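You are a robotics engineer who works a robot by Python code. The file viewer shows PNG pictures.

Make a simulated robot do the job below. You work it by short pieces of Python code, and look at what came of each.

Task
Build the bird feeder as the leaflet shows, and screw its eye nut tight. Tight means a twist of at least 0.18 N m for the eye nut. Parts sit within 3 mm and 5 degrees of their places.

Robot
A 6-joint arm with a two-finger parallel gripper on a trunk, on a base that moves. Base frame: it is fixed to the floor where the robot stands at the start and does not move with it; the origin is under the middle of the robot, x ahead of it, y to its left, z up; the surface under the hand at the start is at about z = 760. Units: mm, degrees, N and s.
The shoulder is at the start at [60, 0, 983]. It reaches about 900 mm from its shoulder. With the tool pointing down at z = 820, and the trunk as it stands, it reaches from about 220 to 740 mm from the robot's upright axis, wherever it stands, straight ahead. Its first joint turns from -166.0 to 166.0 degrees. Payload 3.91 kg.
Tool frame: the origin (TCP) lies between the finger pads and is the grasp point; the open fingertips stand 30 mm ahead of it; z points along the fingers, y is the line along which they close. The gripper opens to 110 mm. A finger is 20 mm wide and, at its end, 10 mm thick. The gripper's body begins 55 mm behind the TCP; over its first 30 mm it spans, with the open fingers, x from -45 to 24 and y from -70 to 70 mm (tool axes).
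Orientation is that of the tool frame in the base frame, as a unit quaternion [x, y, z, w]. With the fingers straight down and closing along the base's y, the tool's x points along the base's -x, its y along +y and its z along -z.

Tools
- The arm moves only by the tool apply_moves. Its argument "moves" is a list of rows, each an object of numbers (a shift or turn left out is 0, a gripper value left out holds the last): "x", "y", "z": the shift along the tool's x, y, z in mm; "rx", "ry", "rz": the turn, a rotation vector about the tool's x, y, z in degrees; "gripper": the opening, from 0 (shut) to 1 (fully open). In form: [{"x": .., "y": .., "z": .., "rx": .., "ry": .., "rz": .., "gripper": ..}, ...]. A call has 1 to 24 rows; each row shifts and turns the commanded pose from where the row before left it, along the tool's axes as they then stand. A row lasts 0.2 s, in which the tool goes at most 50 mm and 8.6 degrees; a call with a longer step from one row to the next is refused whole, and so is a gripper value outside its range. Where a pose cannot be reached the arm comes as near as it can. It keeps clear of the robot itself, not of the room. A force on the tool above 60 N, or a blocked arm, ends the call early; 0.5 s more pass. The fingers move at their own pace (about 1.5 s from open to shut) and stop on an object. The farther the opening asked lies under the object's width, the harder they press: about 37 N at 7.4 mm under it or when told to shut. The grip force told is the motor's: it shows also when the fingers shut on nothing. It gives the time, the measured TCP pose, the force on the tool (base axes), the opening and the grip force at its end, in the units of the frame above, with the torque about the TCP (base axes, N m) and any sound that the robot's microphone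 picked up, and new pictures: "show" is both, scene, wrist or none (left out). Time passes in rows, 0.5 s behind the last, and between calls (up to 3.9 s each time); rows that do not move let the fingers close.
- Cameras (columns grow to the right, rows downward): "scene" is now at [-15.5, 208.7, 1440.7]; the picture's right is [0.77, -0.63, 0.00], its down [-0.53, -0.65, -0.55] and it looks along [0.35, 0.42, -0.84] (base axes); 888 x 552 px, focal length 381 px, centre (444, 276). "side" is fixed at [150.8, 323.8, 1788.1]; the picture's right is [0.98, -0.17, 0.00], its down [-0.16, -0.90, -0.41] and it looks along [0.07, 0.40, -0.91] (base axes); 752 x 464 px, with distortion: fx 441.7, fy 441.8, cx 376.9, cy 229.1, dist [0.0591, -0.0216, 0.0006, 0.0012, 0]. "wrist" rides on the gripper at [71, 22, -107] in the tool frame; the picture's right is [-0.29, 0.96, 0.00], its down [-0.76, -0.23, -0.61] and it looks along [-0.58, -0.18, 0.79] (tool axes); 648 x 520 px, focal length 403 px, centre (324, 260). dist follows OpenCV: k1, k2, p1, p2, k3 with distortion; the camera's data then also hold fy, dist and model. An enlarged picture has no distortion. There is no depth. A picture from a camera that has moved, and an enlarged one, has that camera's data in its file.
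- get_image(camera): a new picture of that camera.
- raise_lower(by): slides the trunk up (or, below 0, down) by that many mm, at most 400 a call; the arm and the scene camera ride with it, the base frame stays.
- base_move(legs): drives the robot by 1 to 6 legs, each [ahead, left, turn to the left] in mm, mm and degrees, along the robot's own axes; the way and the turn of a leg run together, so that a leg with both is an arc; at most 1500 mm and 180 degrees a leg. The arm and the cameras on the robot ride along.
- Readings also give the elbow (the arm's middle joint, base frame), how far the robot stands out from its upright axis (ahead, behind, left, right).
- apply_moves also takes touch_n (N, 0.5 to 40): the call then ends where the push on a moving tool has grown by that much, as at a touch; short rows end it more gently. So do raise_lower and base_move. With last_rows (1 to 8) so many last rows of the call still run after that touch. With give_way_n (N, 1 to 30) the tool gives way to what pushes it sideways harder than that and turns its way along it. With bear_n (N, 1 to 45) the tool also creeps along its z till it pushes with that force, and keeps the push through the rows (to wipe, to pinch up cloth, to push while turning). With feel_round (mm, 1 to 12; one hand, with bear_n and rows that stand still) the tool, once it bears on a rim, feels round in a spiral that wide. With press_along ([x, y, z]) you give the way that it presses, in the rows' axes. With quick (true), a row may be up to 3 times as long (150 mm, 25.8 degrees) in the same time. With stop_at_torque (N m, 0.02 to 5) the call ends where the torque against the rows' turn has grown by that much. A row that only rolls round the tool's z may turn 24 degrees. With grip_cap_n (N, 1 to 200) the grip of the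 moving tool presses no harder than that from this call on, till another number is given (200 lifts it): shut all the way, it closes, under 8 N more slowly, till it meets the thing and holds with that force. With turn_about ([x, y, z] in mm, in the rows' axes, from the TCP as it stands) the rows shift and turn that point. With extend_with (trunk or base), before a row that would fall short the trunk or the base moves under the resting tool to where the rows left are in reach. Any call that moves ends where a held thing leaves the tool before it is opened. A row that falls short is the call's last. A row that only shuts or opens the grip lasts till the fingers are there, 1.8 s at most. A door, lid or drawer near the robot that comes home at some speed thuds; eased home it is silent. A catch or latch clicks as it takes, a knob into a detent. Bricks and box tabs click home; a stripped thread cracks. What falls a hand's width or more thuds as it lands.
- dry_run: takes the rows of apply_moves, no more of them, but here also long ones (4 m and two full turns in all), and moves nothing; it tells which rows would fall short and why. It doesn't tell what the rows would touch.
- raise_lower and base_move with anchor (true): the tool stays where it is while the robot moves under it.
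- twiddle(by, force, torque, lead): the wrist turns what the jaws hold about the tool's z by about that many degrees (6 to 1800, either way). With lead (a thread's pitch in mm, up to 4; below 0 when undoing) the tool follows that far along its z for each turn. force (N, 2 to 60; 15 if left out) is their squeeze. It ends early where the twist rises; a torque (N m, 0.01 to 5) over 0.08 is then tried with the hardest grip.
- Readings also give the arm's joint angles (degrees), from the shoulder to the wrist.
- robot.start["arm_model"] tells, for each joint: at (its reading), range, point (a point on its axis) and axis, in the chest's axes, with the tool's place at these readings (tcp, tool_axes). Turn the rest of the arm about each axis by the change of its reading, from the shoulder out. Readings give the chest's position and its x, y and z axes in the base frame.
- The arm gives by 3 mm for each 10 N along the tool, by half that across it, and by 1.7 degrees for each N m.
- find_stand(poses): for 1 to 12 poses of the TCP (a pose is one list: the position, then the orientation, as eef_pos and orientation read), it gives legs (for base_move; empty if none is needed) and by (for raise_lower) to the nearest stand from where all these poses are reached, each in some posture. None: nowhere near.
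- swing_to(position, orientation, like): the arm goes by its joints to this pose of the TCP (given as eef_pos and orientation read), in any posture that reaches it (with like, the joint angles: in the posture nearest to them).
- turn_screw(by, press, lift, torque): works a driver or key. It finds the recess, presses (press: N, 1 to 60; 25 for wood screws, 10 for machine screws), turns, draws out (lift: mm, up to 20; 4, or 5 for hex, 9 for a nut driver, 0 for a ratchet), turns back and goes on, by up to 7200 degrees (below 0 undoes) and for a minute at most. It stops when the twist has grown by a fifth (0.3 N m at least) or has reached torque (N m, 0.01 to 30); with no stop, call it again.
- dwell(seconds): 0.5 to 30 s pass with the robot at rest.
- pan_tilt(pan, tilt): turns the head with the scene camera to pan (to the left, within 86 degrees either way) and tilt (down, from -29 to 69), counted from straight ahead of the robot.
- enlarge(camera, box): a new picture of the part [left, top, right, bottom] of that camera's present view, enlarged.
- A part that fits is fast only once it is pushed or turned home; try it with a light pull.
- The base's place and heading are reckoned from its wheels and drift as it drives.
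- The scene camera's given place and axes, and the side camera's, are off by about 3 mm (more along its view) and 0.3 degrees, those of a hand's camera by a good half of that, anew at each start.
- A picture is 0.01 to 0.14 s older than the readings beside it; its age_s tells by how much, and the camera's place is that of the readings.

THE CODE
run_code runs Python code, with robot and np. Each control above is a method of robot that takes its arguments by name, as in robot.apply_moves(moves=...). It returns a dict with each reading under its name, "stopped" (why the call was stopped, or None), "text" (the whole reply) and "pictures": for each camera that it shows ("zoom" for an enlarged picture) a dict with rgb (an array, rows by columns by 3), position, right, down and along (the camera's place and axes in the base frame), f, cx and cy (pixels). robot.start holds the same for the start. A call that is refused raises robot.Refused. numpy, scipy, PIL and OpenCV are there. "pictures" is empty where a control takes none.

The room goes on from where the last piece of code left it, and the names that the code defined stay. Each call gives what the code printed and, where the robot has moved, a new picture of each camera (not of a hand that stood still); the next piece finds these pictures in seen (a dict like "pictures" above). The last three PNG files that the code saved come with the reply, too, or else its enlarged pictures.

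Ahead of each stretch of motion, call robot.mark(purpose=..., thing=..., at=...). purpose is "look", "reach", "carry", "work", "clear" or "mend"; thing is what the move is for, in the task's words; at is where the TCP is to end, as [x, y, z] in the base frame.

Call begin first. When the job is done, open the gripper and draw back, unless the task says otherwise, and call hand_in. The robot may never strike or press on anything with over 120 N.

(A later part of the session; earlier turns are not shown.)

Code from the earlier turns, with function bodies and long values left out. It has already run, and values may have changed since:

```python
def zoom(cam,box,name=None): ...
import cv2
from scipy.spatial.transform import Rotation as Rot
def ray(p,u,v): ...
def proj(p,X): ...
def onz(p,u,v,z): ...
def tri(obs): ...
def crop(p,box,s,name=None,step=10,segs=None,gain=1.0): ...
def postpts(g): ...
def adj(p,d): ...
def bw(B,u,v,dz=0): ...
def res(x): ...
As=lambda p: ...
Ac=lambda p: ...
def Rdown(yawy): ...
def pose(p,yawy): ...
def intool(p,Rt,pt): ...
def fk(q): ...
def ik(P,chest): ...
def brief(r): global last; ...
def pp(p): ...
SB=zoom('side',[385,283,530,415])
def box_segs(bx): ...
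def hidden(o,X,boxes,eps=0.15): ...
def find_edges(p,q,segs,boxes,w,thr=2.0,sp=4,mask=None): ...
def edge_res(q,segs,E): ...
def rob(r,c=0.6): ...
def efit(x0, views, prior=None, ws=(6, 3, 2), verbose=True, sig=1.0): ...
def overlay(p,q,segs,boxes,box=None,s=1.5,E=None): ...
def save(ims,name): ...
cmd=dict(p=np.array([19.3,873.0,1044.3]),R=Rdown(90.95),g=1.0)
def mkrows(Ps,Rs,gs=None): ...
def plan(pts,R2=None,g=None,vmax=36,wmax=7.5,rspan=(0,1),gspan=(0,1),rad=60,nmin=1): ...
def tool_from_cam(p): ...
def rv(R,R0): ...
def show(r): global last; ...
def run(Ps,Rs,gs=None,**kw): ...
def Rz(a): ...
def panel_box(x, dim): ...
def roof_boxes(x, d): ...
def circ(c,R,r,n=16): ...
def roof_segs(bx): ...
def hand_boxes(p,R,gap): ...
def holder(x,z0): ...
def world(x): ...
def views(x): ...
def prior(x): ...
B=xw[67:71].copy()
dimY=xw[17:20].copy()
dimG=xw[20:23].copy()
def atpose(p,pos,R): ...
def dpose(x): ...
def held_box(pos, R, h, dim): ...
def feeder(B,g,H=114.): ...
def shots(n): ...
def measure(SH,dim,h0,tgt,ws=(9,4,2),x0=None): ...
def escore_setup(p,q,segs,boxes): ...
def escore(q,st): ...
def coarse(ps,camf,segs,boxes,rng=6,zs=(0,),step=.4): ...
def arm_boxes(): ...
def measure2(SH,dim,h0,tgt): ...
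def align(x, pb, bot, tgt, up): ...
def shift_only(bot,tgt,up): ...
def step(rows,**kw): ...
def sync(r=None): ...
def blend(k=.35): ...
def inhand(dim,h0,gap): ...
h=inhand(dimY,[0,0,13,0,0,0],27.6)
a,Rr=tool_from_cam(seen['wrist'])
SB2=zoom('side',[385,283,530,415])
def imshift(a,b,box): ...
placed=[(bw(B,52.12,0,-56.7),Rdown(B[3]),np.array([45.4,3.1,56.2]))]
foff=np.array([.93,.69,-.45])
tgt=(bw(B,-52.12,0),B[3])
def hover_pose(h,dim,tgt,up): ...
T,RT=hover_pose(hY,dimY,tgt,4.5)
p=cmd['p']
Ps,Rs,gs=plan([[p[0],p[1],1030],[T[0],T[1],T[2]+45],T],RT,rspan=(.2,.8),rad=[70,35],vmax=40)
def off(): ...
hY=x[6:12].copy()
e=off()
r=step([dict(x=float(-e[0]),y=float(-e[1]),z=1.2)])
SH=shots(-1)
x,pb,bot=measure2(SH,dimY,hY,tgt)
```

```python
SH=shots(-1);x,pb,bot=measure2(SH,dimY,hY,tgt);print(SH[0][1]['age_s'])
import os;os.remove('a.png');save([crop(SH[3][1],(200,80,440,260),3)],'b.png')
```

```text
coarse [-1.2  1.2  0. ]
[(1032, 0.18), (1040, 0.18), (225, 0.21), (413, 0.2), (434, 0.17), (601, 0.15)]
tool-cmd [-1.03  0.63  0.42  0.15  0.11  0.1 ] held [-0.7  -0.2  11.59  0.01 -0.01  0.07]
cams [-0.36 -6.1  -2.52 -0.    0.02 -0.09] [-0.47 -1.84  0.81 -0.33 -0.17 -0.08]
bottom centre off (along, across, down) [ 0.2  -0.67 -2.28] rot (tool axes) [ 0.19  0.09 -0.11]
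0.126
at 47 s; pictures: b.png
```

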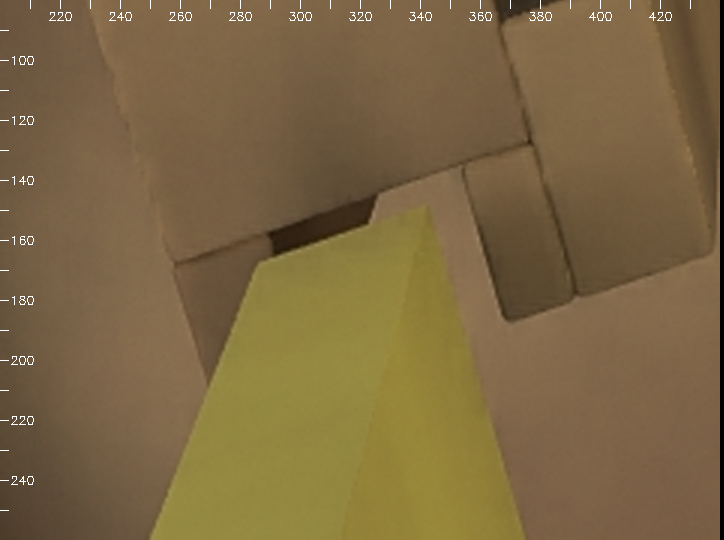

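```python
r=step([dict(x=-.12,y=.52,z=.5)])
SH=shots(-1);x,pb,bot=measure2(SH,dimY,hY,tgt)
def fits(tx=.6,ty=.37):
    e=off();yaw=abs((Rdown(tgt[1]).T@rv(pb[1],Rdown(tgt[1])))[2]);return abs(e[0])<tx and abs(e[1])+np.radians(yaw)*45<ty
print(fits())
if fits():
    r=step([dict(z=0)]*3,bear_n=3)
```

```text
t 47.8 stopped None | eef [314.9, 481.1, 1019.2] eef-cmd [ 0.55  1.01 -0.04] rot [0.01 0.19 0.08] F [-0.5, 0.0, 0.1] T [0.0, 0.0, 0.01] gap 4.9 36.6 trunk [-423.0, 167.0]
    joints allow a turn about the tool's z of: [50.0, -290.0]
coarse [-1.6  0.8  0. ]
[(1027, 0.19), (1034, 0.19), (222, 0.23), (415, 0.24), (427, 0.16), (600, 0.15)]
tool-cmd [-1.33  0.39 -0.12  0.15  0.12  0.09] held [-0.7  -0.21 11.58  0.01 -0.01  0.08]
cams [-0.41 -5.79 -2.04 -0.03  0.03 -0.07] [-0.38 -2.04  0.87 -0.31 -0.16 -0.08]
bottom centre off (along, across, down) [-0.31 -0.25 -1.25] rot (tool axes) [ 0.2   0.08 -0.1 ]
True
t 48.9 stopped None | eef [314.0, 480.6, 1015.3] eef-cmd [-0.35  0.51 -3.94] rot [0.06 0.08 0.08] F [0.6, -0.5, 0.0] T [0.04, -0.03, -0.03] gap 4.9 37.8 trunk [-423.0, 167.0]
    mean force: [0.32, 0.17, 0.02]
    joints allow a turn about the tool's z of: [50.0, -290.0]
at 49 s; pictures: scene, wrist, side, a.png, b.png
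```

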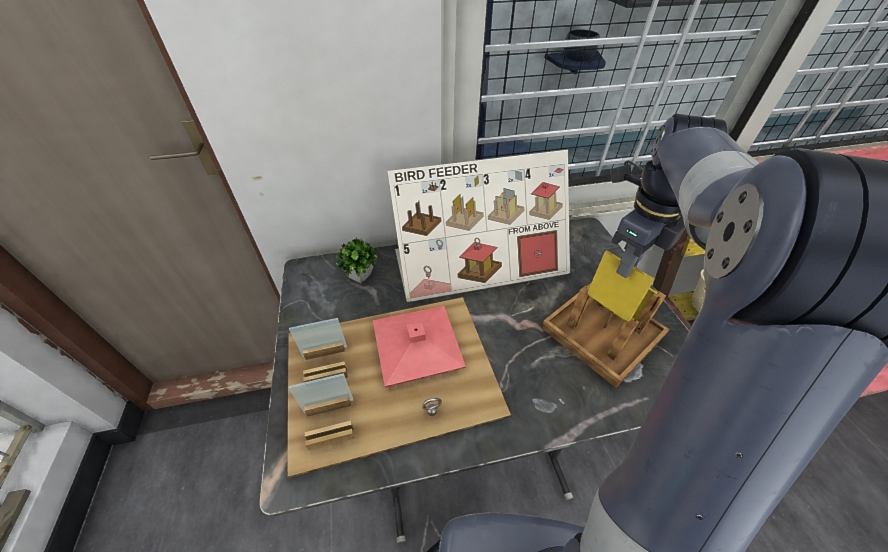

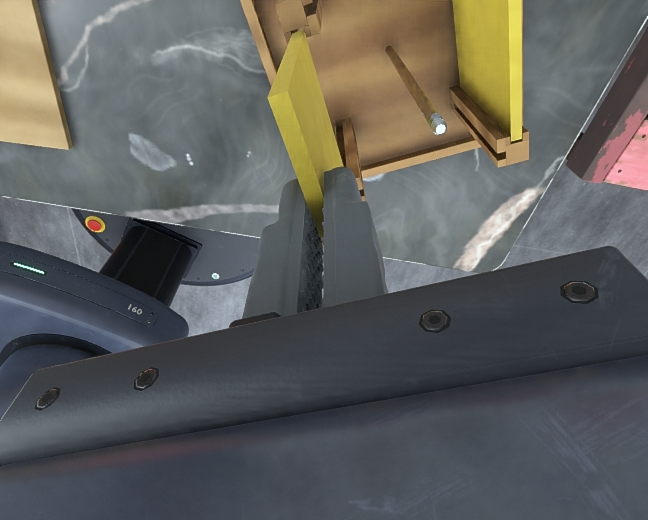

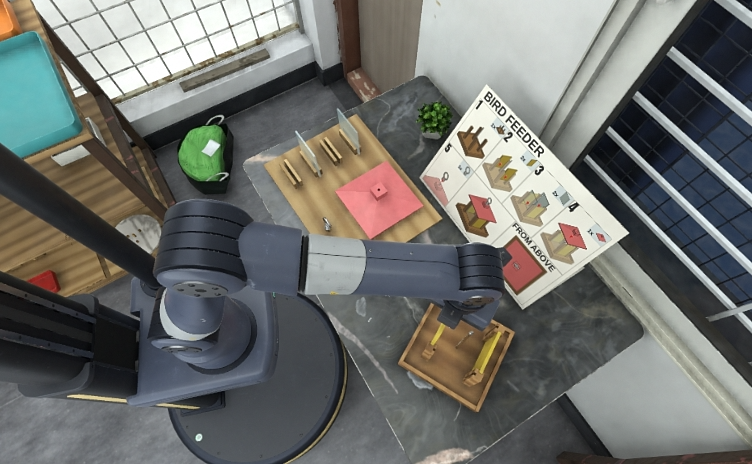

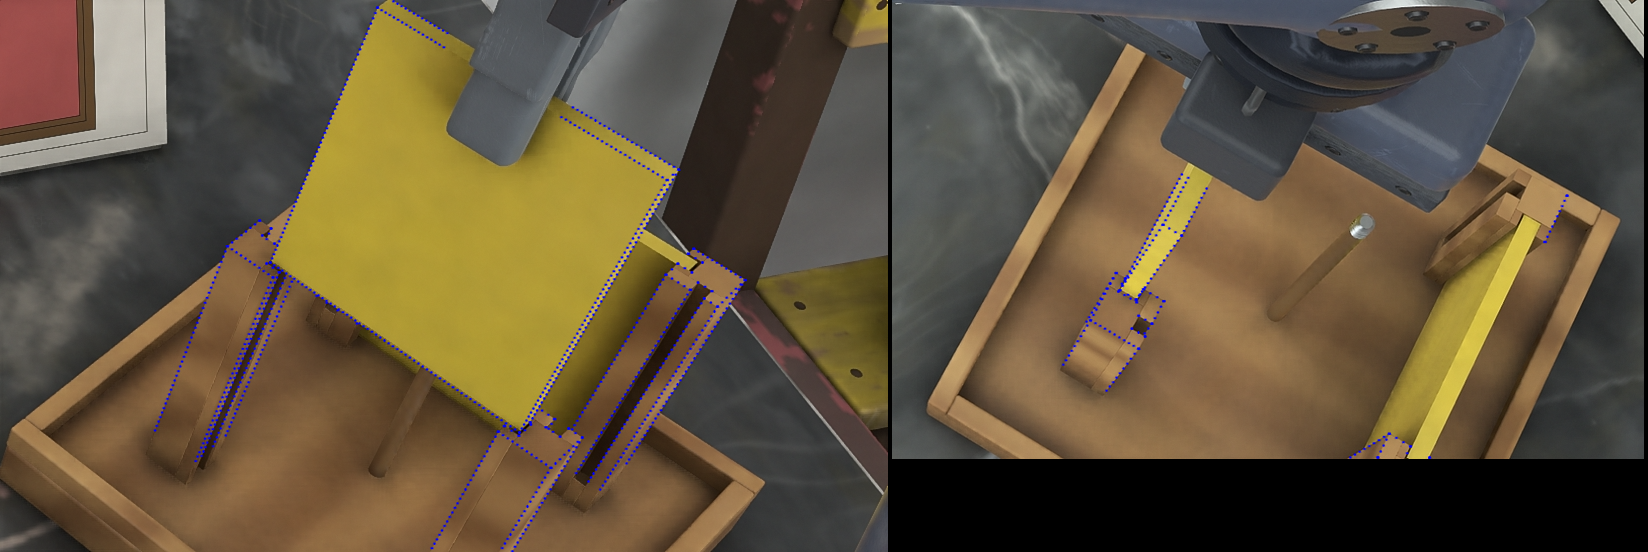

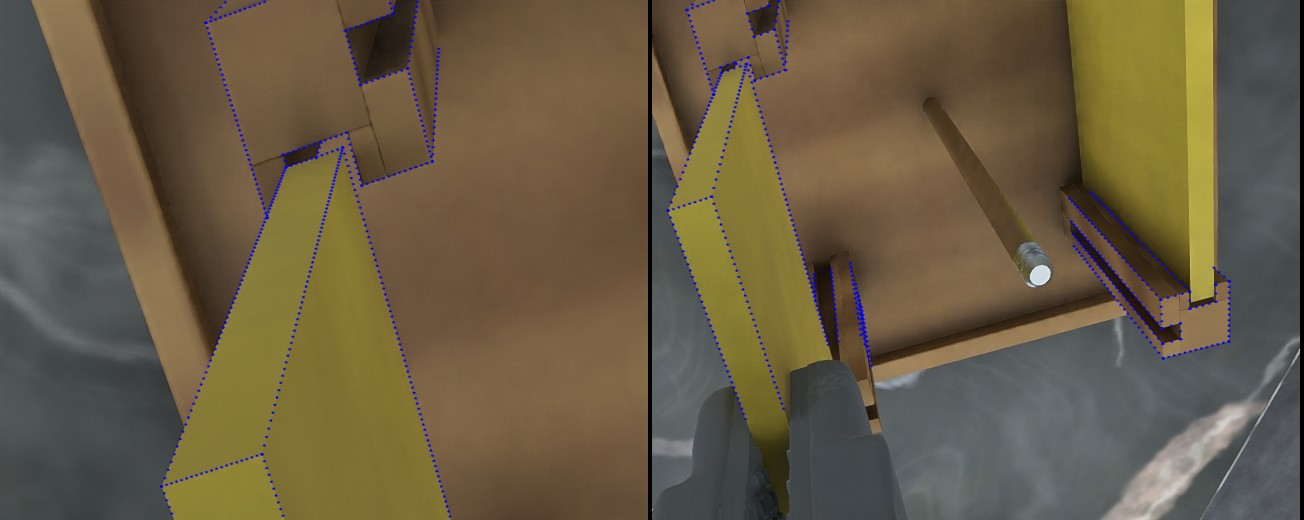

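```python
cmd['p'][2]-=4.0
def slide(L,dx=0,dy=0,extra=4,tn=5):
    n=int(np.ceil((L-3)/14));rows=[dict(x=dx/n,y=dy/n,z=(L-3)/n)]*n+[dict(z=1.4)]*int(round((3+extra)/1.4))
    r=step(rows,touch_n=tn);cmd['p']=cmd['p']+cmd['R'][:,2]*(cmd['p'][2]-r['eef_pos'][2]);return r
r=slide(110.3,.15,.55)
a=zoom('scene',[535,255,683,347],'a.png')
```

```text
t 54.9 stopped stopped in row 13: the force on the tool changed by as much as was asked; the commanded pose now lies on the row's line, as far along as the tool got | eef [314.4, 482.0, 904.9] eef-cmd [-0.54  2.07  3.96] rot [0.06 0.08 0.08] F [0.4, 1.6, 0.5] T [0.0, 0.01, -0.01] gap 4.9 37.3 trunk [-423.0, 167.0]
    joints allow a turn about the tool's z of: [50.0, -290.0]
    stopped in row 13: the force on the tool changed by as much as was asked; the commanded pose now lies on the row's line, as far along as the tool got
at 55 s; pictures: scene, wrist, side, a.png
```

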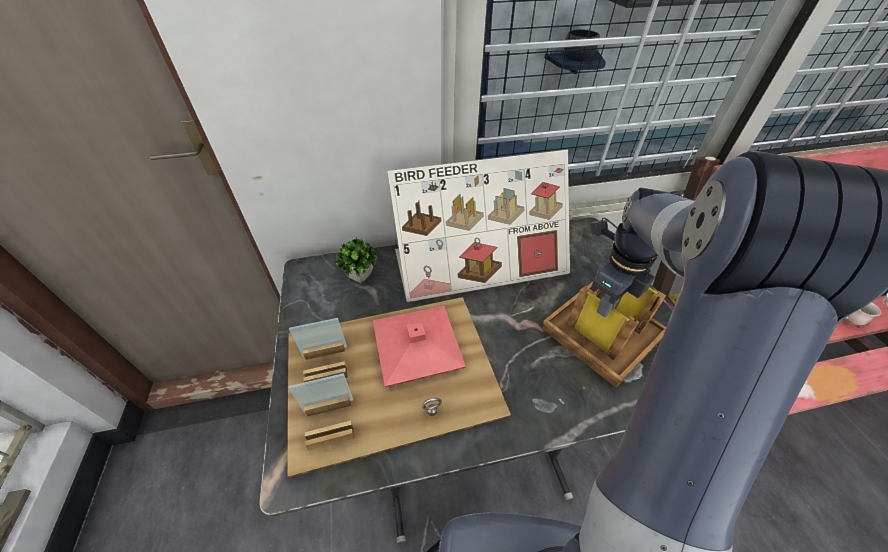

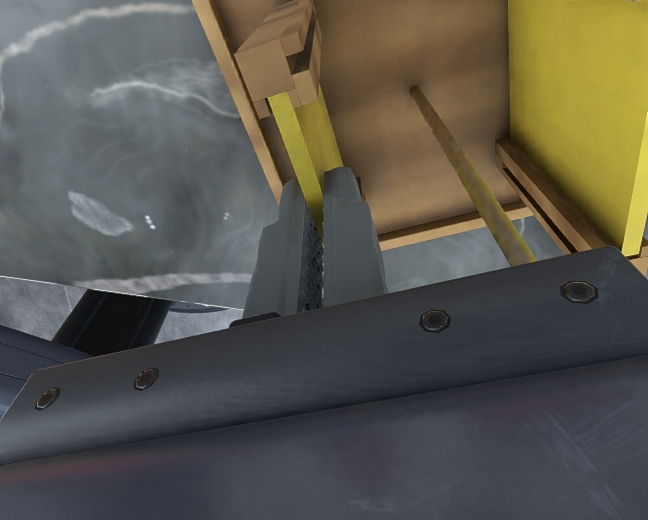

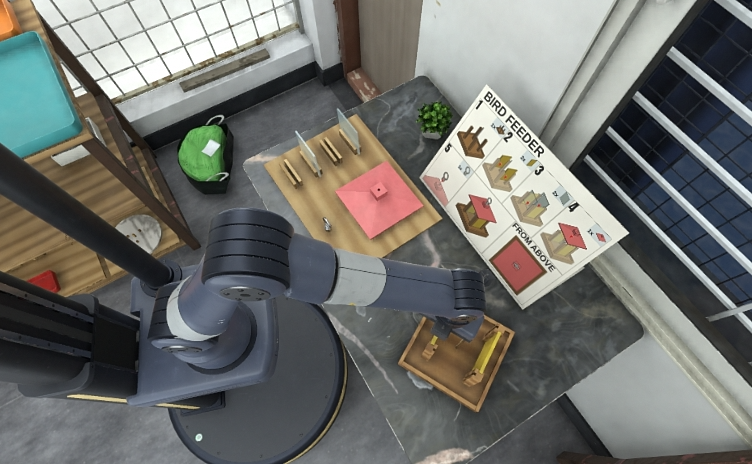

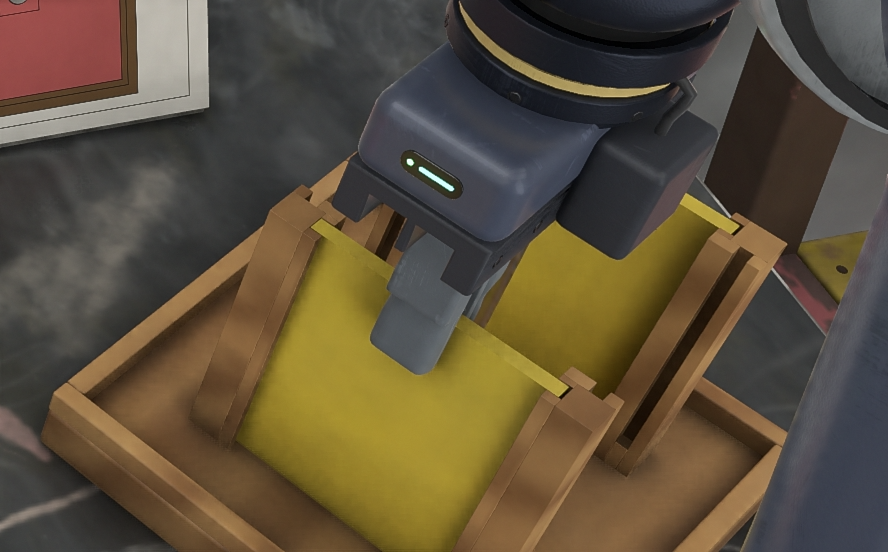

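```python
placed.append((bw(B,-52.12,0,-56.7),Rdown(B[3]),np.array([45.4,3.1,56.2])))
robot.mark(purpose='clear',thing='second yellow wall',at=cmd['p'].tolist())
r=step([dict(gripper=28/110)]);blend(.25)
g=np.array([89.4,981.9,883.2])
robot.mark(purpose='reach',thing='first clear pane',at=g.tolist())
p=cmd['p']
Ps,Rs,gs=plan([[p[0],p[1],1000],[g[0],g[1],975],g],Rdown(24.4),rspan=(.15,.8),rad=[45,50],vmax=44);print(len(Ps))
r=run(Ps,Rs);blend(.25)
h=inhand(dimG,[0,-3,13,-1.86,0,0],27.6)
SB2=zoom('side',[385,283,530,415]);save([SB2['rgb']],'b.png');print(imshift(SB,SB2,(150,250,240,330)),imshift(SB,SB2,(540,150,600,240)))
```

```text
t 55.6 stopped None | eef [314.3, 479.9, 904.4] eef-cmd [-0.63 -0.02 -0.5 ] rot [0.06 0.08 0.08] F [-0.4, 0.3, 0.8] T [0.02, -0.03, 0.04] gap 28.0 0.1 trunk [-423.0, 167.0]
    mean force: [-0.17, 0.35, 0.23]
    joints allow a turn about the tool's z of: [50.0, -290.0]
20
t 60.2 stopped None | eef [88.2, 982.7, 882.1] eef-cmd [-1.2  0.8 -1.1] rot [ 0.16  0.03 -0.06] F [-0.2, 0.0, 0.0] T [0.03, -0.02, 0.0] gap 28.0 0.2 trunk [-423.0, 167.0]
    joints allow a turn about the tool's z of: [40.0, -290.0]
[(143, 0.09), (117, 0.1)]
in hand [-2.05 -2.3  12.95 -1.91 -0.1  -0.09]
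[ 0.01 -0.02] [ 0.07 -0.04]
at 60 s; pictures: scene, wrist, side, a.png, b.png
```

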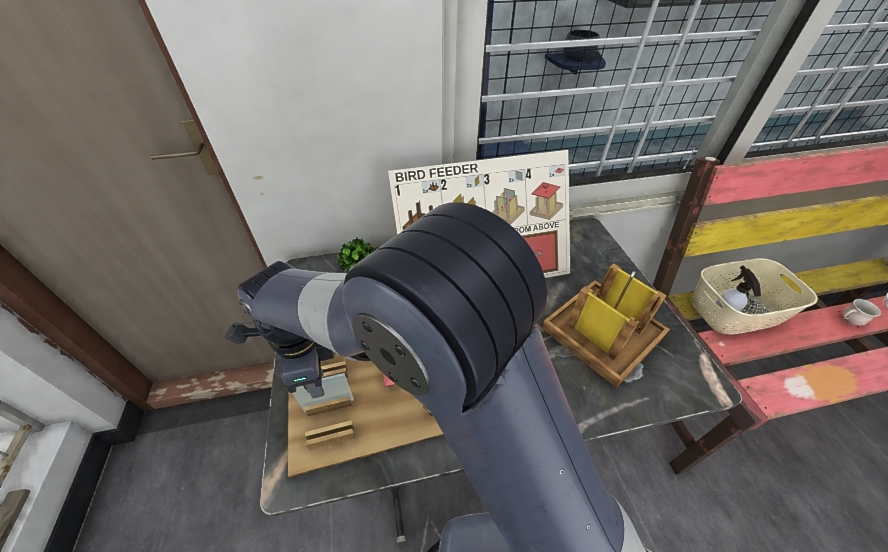

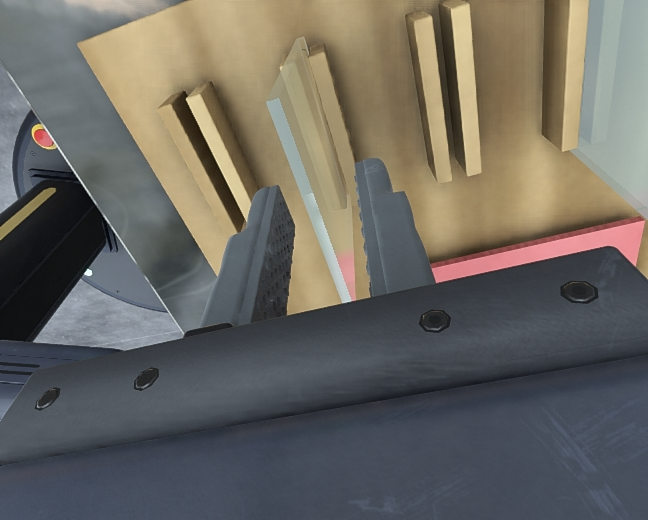

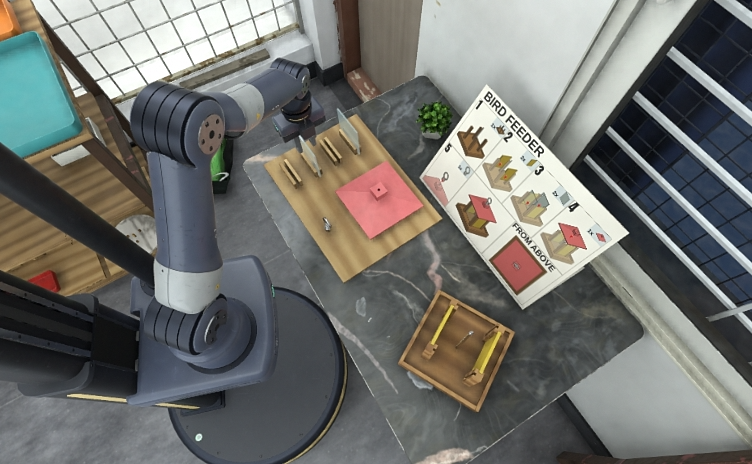

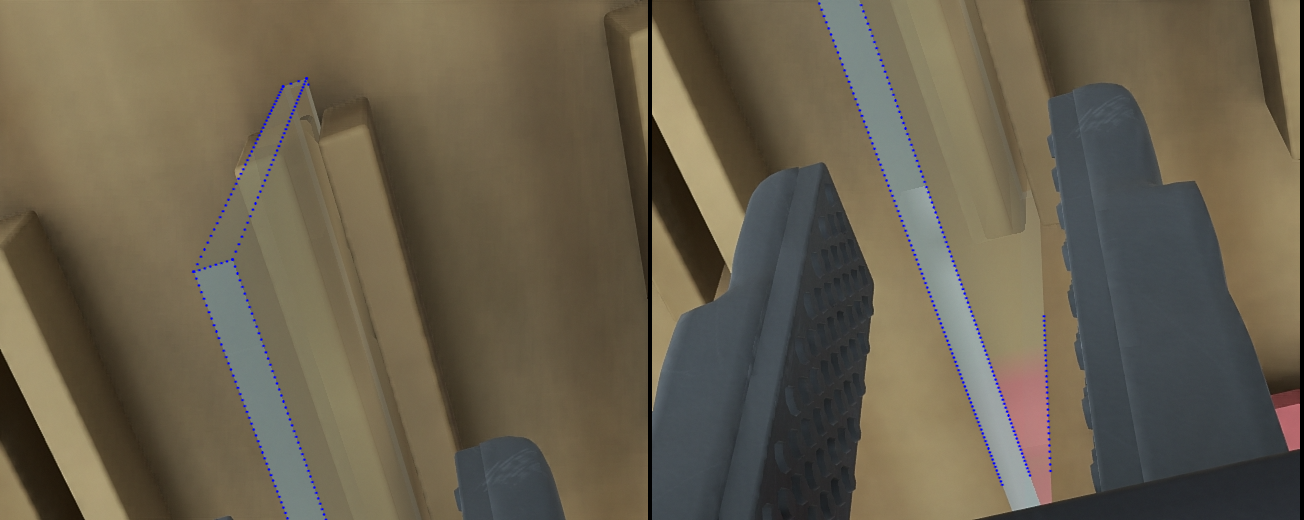

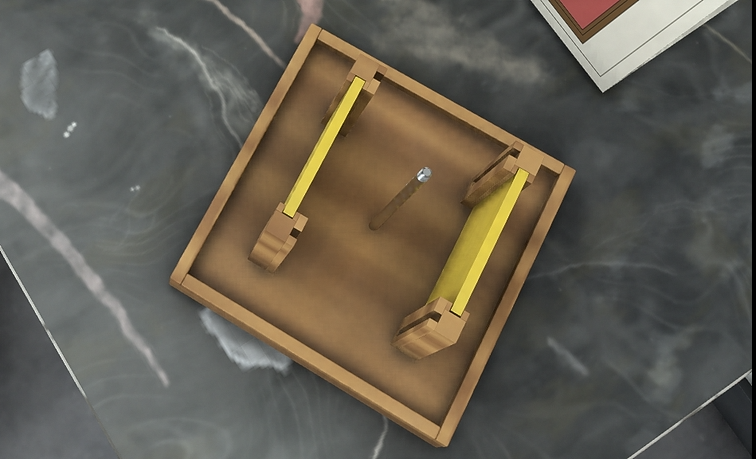

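```python
r=step([dict(gripper=0)])
assert 1.5<r['finger_gap']<4.6
hG=inhand(dimG,[h[0],-.2,h[2],0,h[4],0],4)
hG[1]=-.2;hG[3]=0;hG[5]=.08
tgt=(bw(B,0,-52.03),B[3]+90)
foff=np.array([1.1,.6,-.2])
T,RT=hover_pose(hG,dimG,tgt,3.5)
robot.mark(purpose='carry',thing='first clear pane',at=(T-[0,0,104.5]).tolist())
p=cmd['p'];Ps,Rs,gs=plan([[p[0],p[1],1010],[T[0],T[1],T[2]+70],T],RT,rspan=(.2,.7),rad=[70,40],vmax=40);print(len(Ps))
r=run(Ps,Rs)
SH=shots(-1);x,pb,bot=measure2(SH,dimG,hG,tgt);print(fits())
```

```text
t 61.0 stopped None | eef [88.4, 982.9, 882.6] eef-cmd [-0.7   0.8  -0.33] rot [-0.04 -0.01 -0.05] F [0.2, 0.1, 0.2] T [0.01, -0.02, 0.01] gap 2.7 37.4 trunk [-423.0, 167.0]
    mean force: [0.0, 0.25, -0.14]
    joints allow a turn about the tool's z of: [40.0, -290.0]
[(130, 0.08), (28, 0.05)]
in hand [-1.92 -0.25 13.06 -0.31 -0.05  0.03]
24
t 66.2 stopped None | eef [319.9, 410.0, 1010.5] eef-cmd [ 2.17  0.88 -0.1 ] rot [-0.35  0.09 -0.17] F [0.3, -0.2, -0.3] T [-0.01, -0.01, 0.0] gap 2.7 37.5 trunk [-423.0, 167.0]
    joints allow a turn about the tool's z of: [150.0, -190.0]
coarse [ 0.4 -0.8  0. ]
[(1007, 0.16), (1148, 0.18), (22, 0.12), (407, 0.24), (408, 0.16), (584, 0.15)]
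tool-cmd [ 0.42  0.29  1.17 -0.44  0.12 -0.09] held [-1.87 -0.13 12.64  0.   -0.07  0.1 ]
cams [-1.16 -4.63 -3.33 -0.07 -0.02 -0.16] [ 0.36 -2.    2.02 -0.3  -0.07 -0.08]
bottom centre off (along, across, down) [-0.94  0.92 -4.91] rot (tool axes) [ 0.41 -0.22  0.11]
False
at 66 s; pictures: scene, wrist, side, a.png, b.png
```

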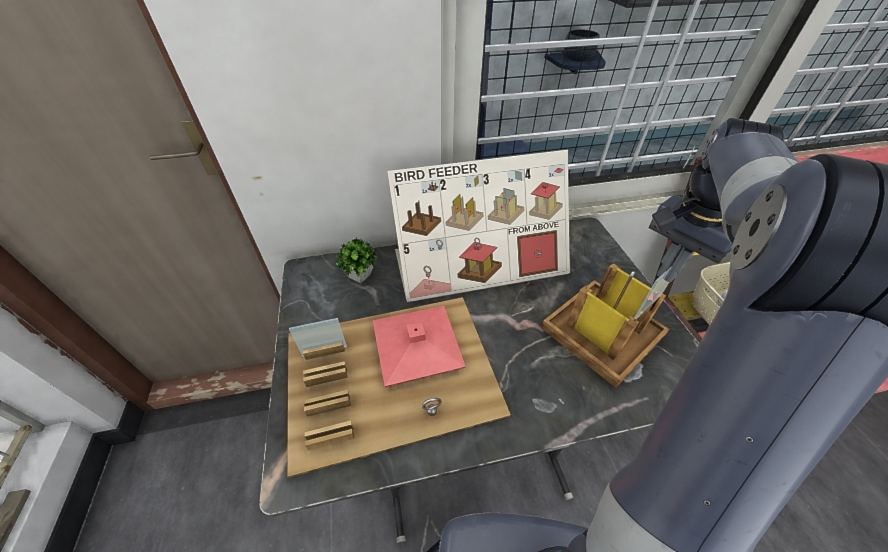

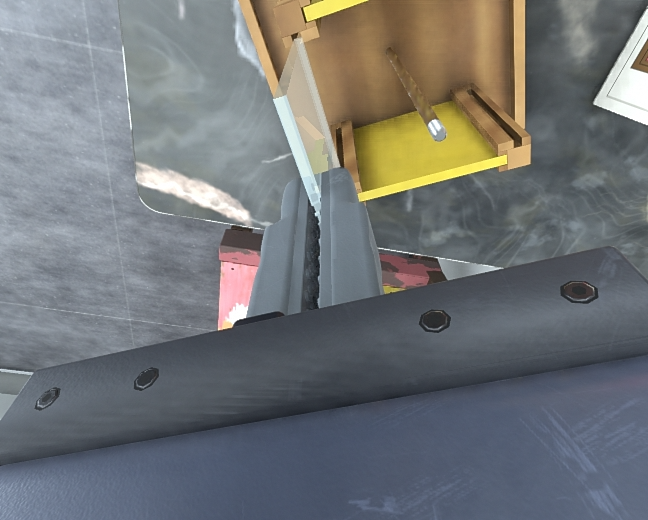

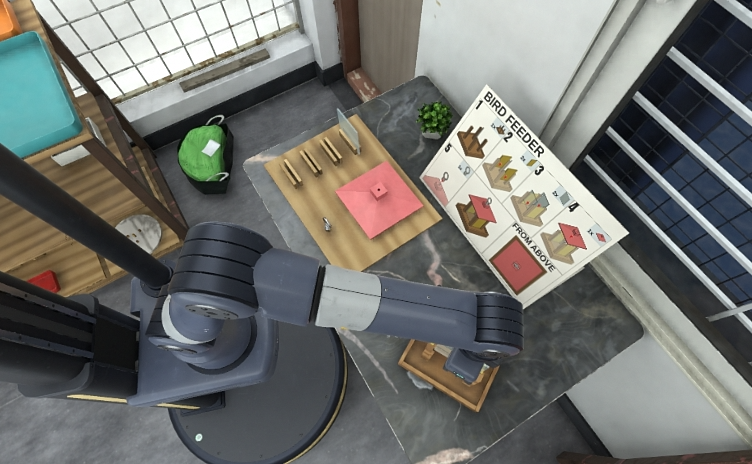

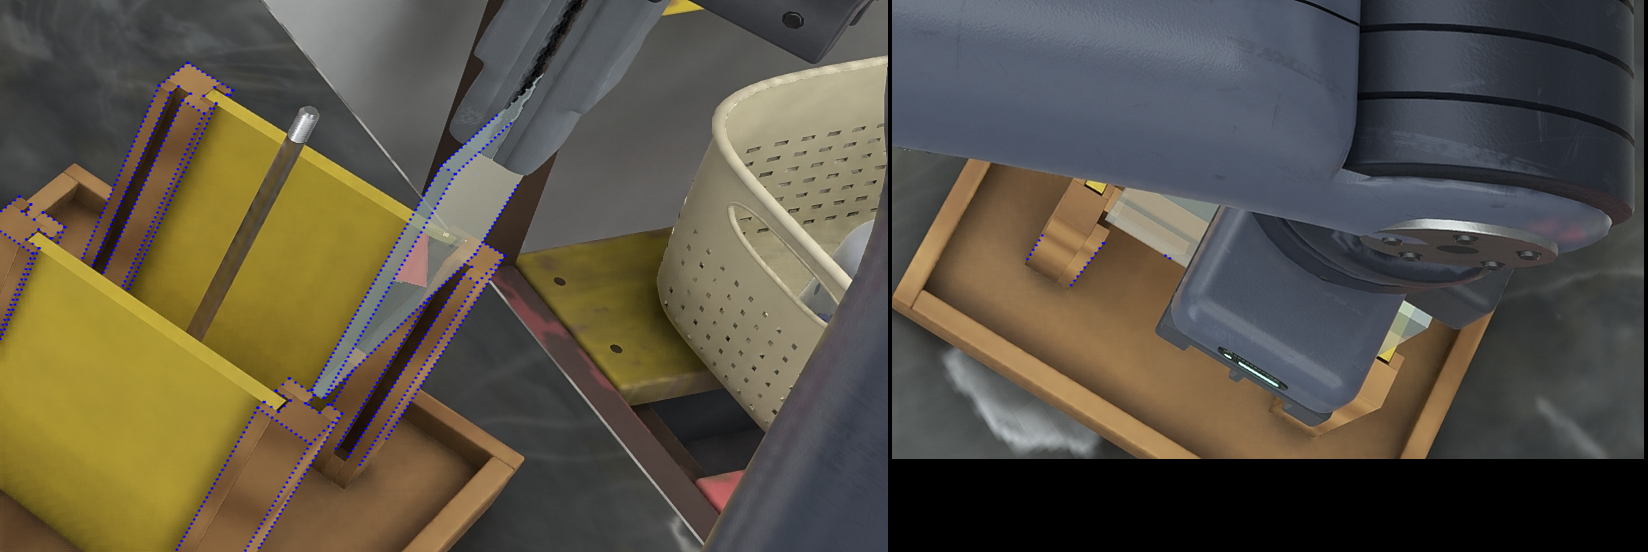

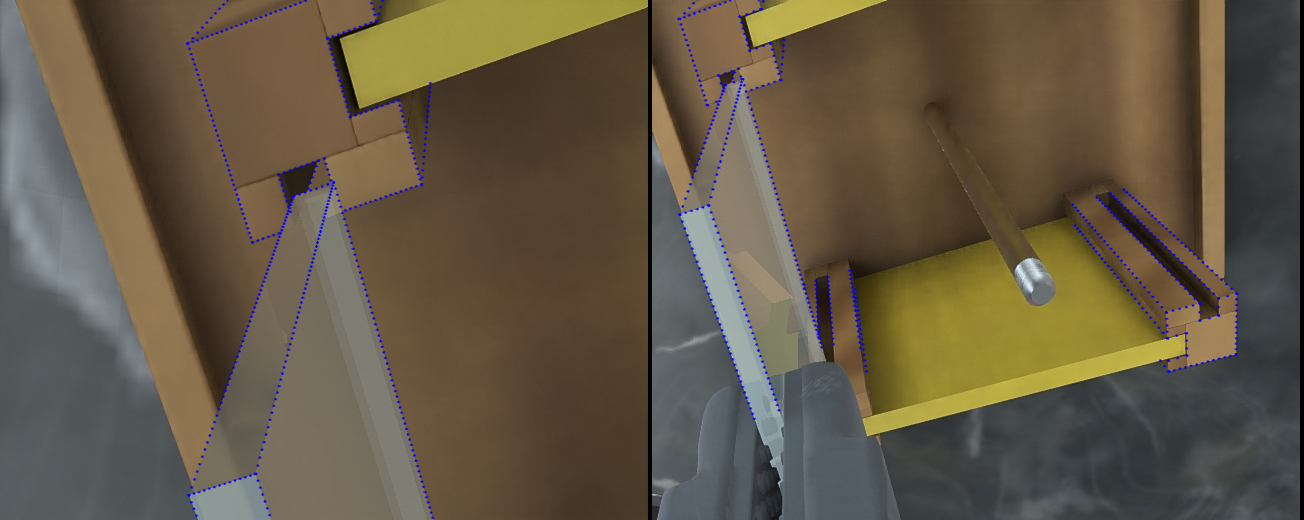

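```python
hG=x[6:12].copy();e=off()
r=step([dict(x=float(-.9*e[0]),y=float(-.9*e[1]),z=2.5)])
SH=shots(-1);x,pb,bot=measure2(SH,dimG,hG,tgt);print(fits())
if fits():
    r=step([dict(z=0)]*4,bear_n=3);cmd['p'][2]-=5.3
```

```text
t 66.8 stopped None | eef [318.7, 408.7, 1009.5] eef-cmd [ 2.15 -0.35  1.4 ] rot [-0.39 -0.02 -0.17] F [0.1, 0.8, -0.1] T [-0.05, 0.0, -0.01] gap 2.7 37.1 trunk [-423.0, 167.0]
    joints allow a turn about the tool's z of: [150.0, -190.0]
coarse [ 0.4 -0.8  2. ]
[(1002, 0.16), (1134, 0.17), (20, 0.15), (419, 0.24), (413, 0.17), (593, 0.12)]
tool-cmd [ 0.44  0.07  1.7  -0.45  0.06 -0.08] held [-1.87 -0.14 12.67 -0.   -0.07  0.11]
cams [-1.15 -4.63 -3.36 -0.07 -0.02 -0.16] [ 0.33 -2.04  2.06 -0.29 -0.07 -0.09]
bottom centre off (along, across, down) [-0.36 -0.   -2.9 ] rot (tool axes) [ 0.38 -0.27  0.1 ]
True
t 67.9 stopped None | eef [318.1, 411.0, 1005.1] eef-cmd [ 1.55  1.95 -3.  ] rot [-0.39 -0.02 -0.17] F [-0.3, 0.3, -0.4] T [-0.01, -0.03, -0.01] gap 2.7 37.0 trunk [-423.0, 167.0]
    mean force: [0.25, -0.15, -0.52]
    joints allow a turn about the tool's z of: [150.0, -190.0]
at 68 s; pictures: scene, wrist, side, a.png, b.png
```

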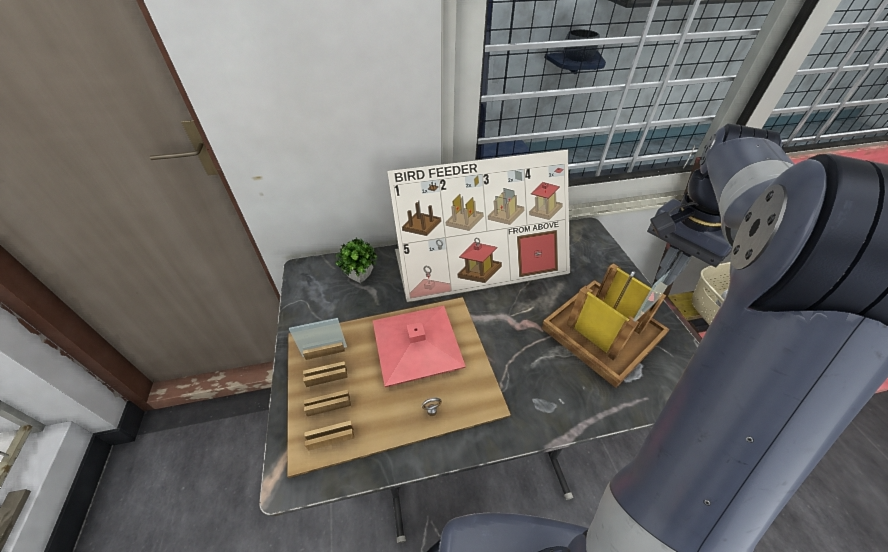

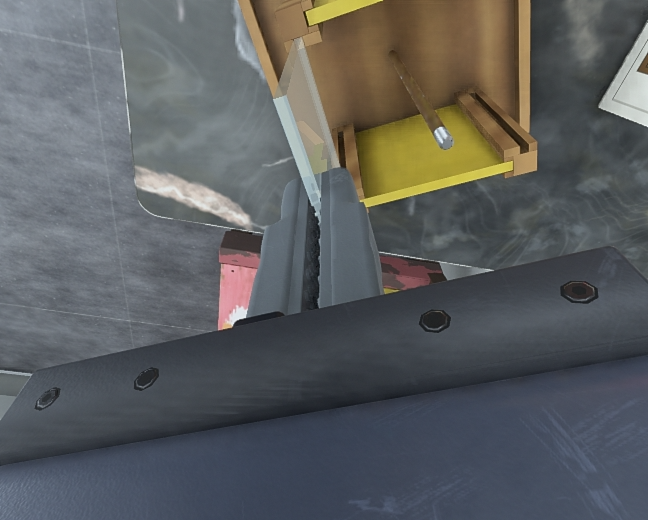

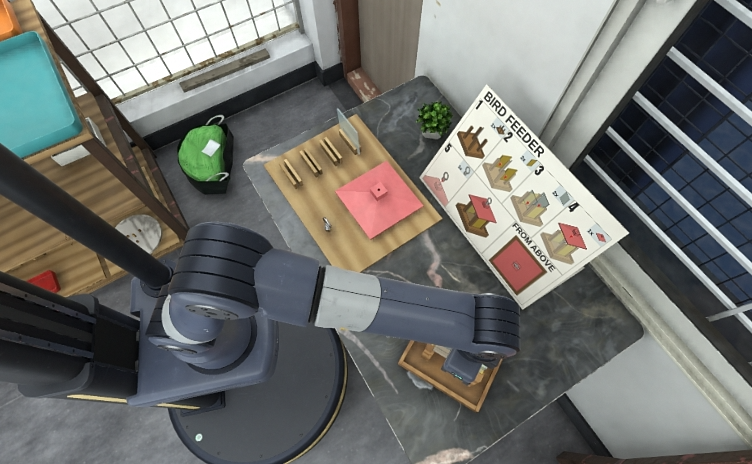

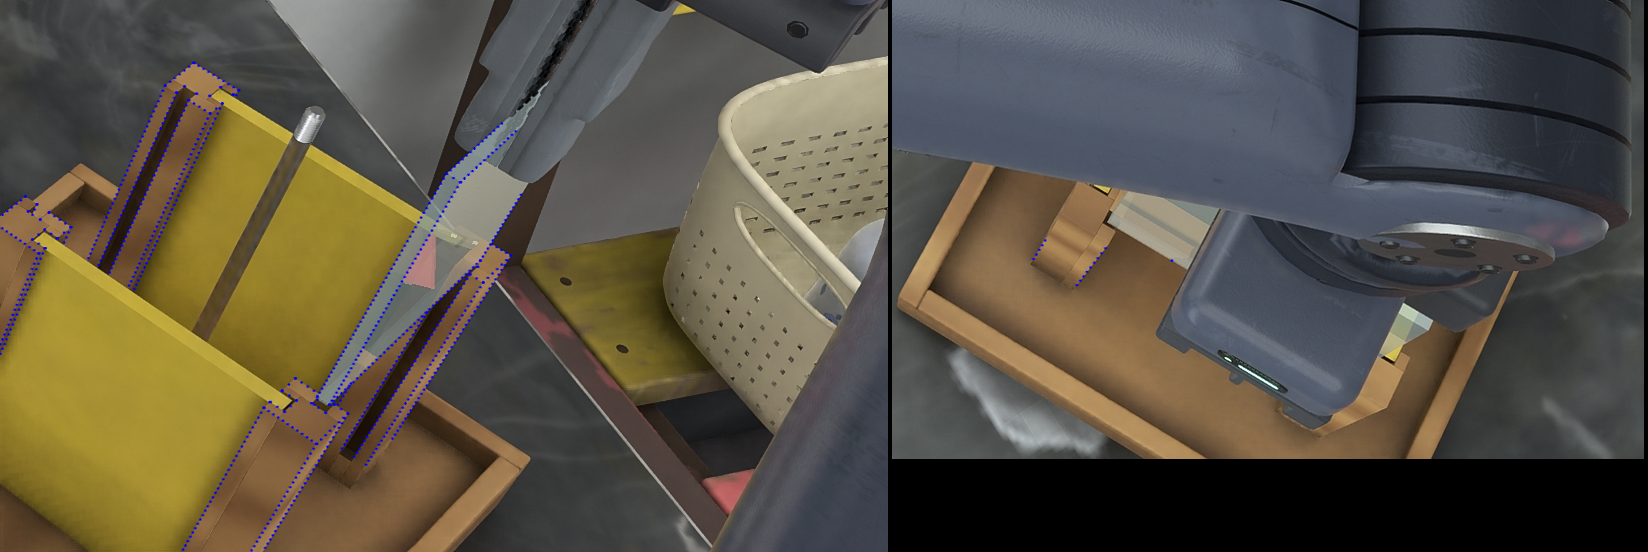

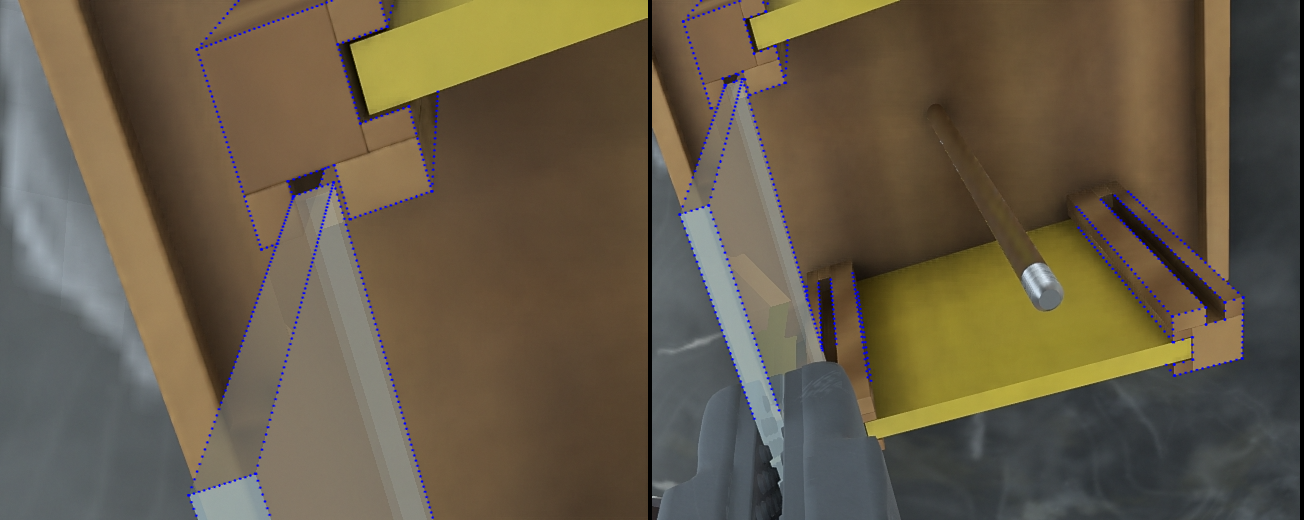

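```python
r=slide(99,.4,0)
a=zoom('scene',[555,260,703,352],'a.png')
```

```text
t 73.3 stopped stopped in row 12: the force on the tool changed by as much as was asked; the commanded pose now lies on the row's line, as far along as the tool got | eef [316.7, 409.1, 906.6] eef-cmd [ 0.52 -0.26  6.8 ] rot [-0.14  0.01 -0.06] F [0.9, -1.0, 0.6] T [-0.02, -0.07, -0.02] gap 2.7 36.7 trunk [-423.0, 167.0]
    joints allow a turn about the tool's z of: [150.0, -190.0]
    stopped in row 12: the force on the tool changed by as much as was asked; the commanded pose now lies on the row's line, as far along as the tool got
at 73 s; pictures: scene, wrist, side, a.png
```

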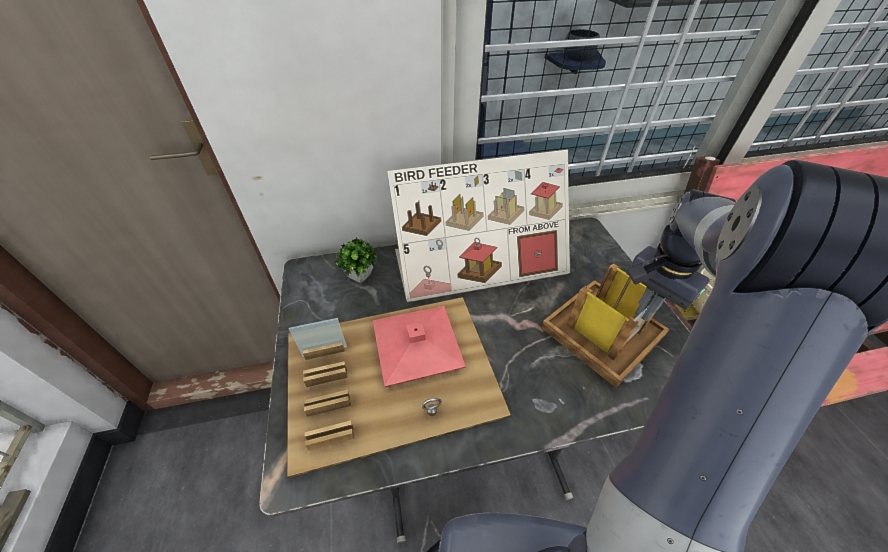

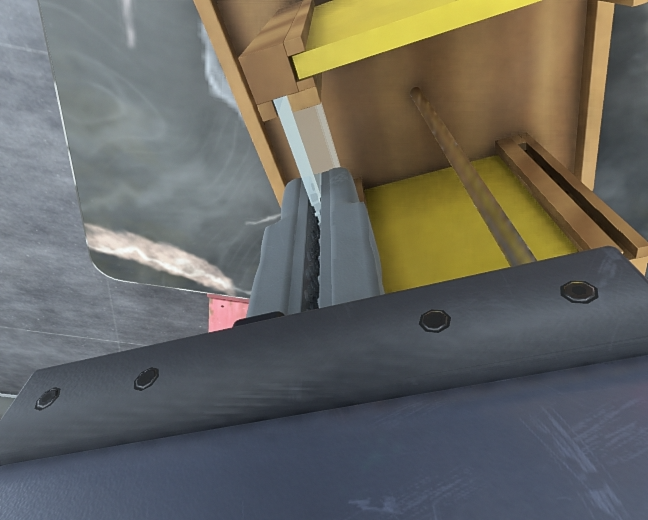

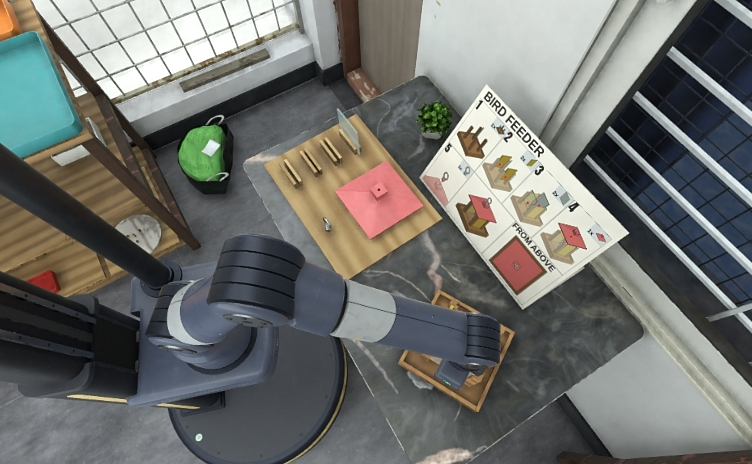

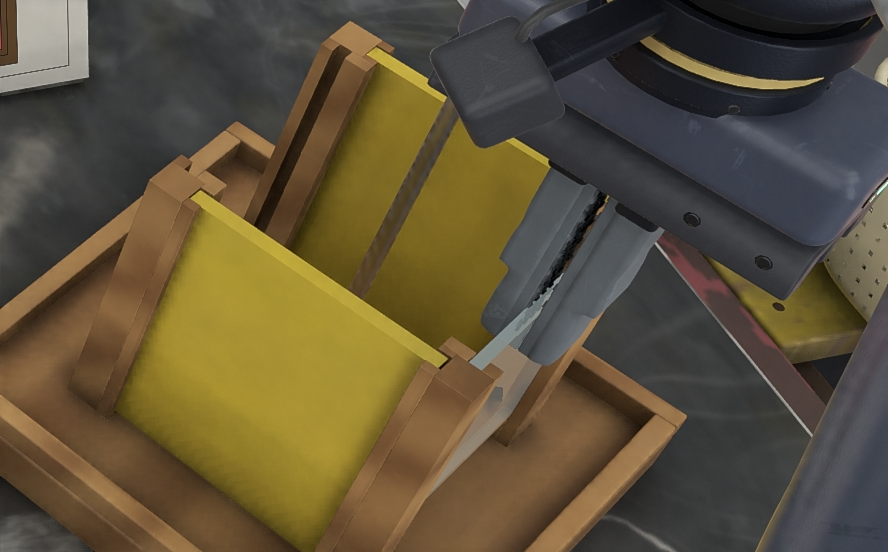

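```python
placed.append((bw(B,0,-52.03,-50.7),Rdown(B[3]+90),np.array([45.4,2.1,50.2])))
robot.mark(purpose='clear',thing='first clear pane',at=cmd['p'].tolist())
r=step([dict(gripper=28/110)]);blend(.4)
g=np.array([202.5,1033.2,883.4])
robot.mark(purpose='reach',thing='second clear pane',at=g.tolist())
p=cmd['p']
Ps,Rs,gs=plan([[p[0],p[1],1020],[g[0],g[1],975],g],Rdown(24.4),rspan=(.2,.8),rad=[45,50],vmax=44);print(len(Ps))
r=run(Ps,Rs);blend(.25)
h=inhand(dimG,[0,-3,13,-1.86,0,0],27.6)
SB2=zoom('side',[385,283,530,415]);save([SB2['rgb']],'b.png');print(imshift(SB,SB2,(150,250,240,330)),imshift(SB,SB2,(540,150,600,240)))
```

```text
t 74.1 stopped None | eef [317.8, 409.6, 905.7] eef-cmd [ 1.61  0.24 -0.9 ] rot [ 0.01  0.07 -0.06] F [0.0, -1.5, -0.7] T [-0.01, 0.03, 0.0] gap 27.8 0.0 trunk [-423.0, 167.0]
    mean force: [-0.08, 0.11, 0.29]
    joints allow a turn about the tool's z of: [150.0, -190.0]
22
t 79.0 stopped None | eef [200.3, 1034.8, 880.9] eef-cmd [-2.2  1.6 -2.5] rot [-0.03  0.16  0.25] F [-0.1, 0.2, 0.6] T [0.0, 0.02, -0.01] gap 27.8 0.0 trunk [-423.0, 167.0]
    joints allow a turn about the tool's z of: [50.0, -290.0]
[(152, 0.1), (109, 0.08)]
in hand [-2.26 -1.83 11.65 -2.    0.07  0.29]
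[-0.05 -0.02] [ 0.04 -0.04]
at 79 s; pictures: scene, wrist, side, a.png, b.png
```

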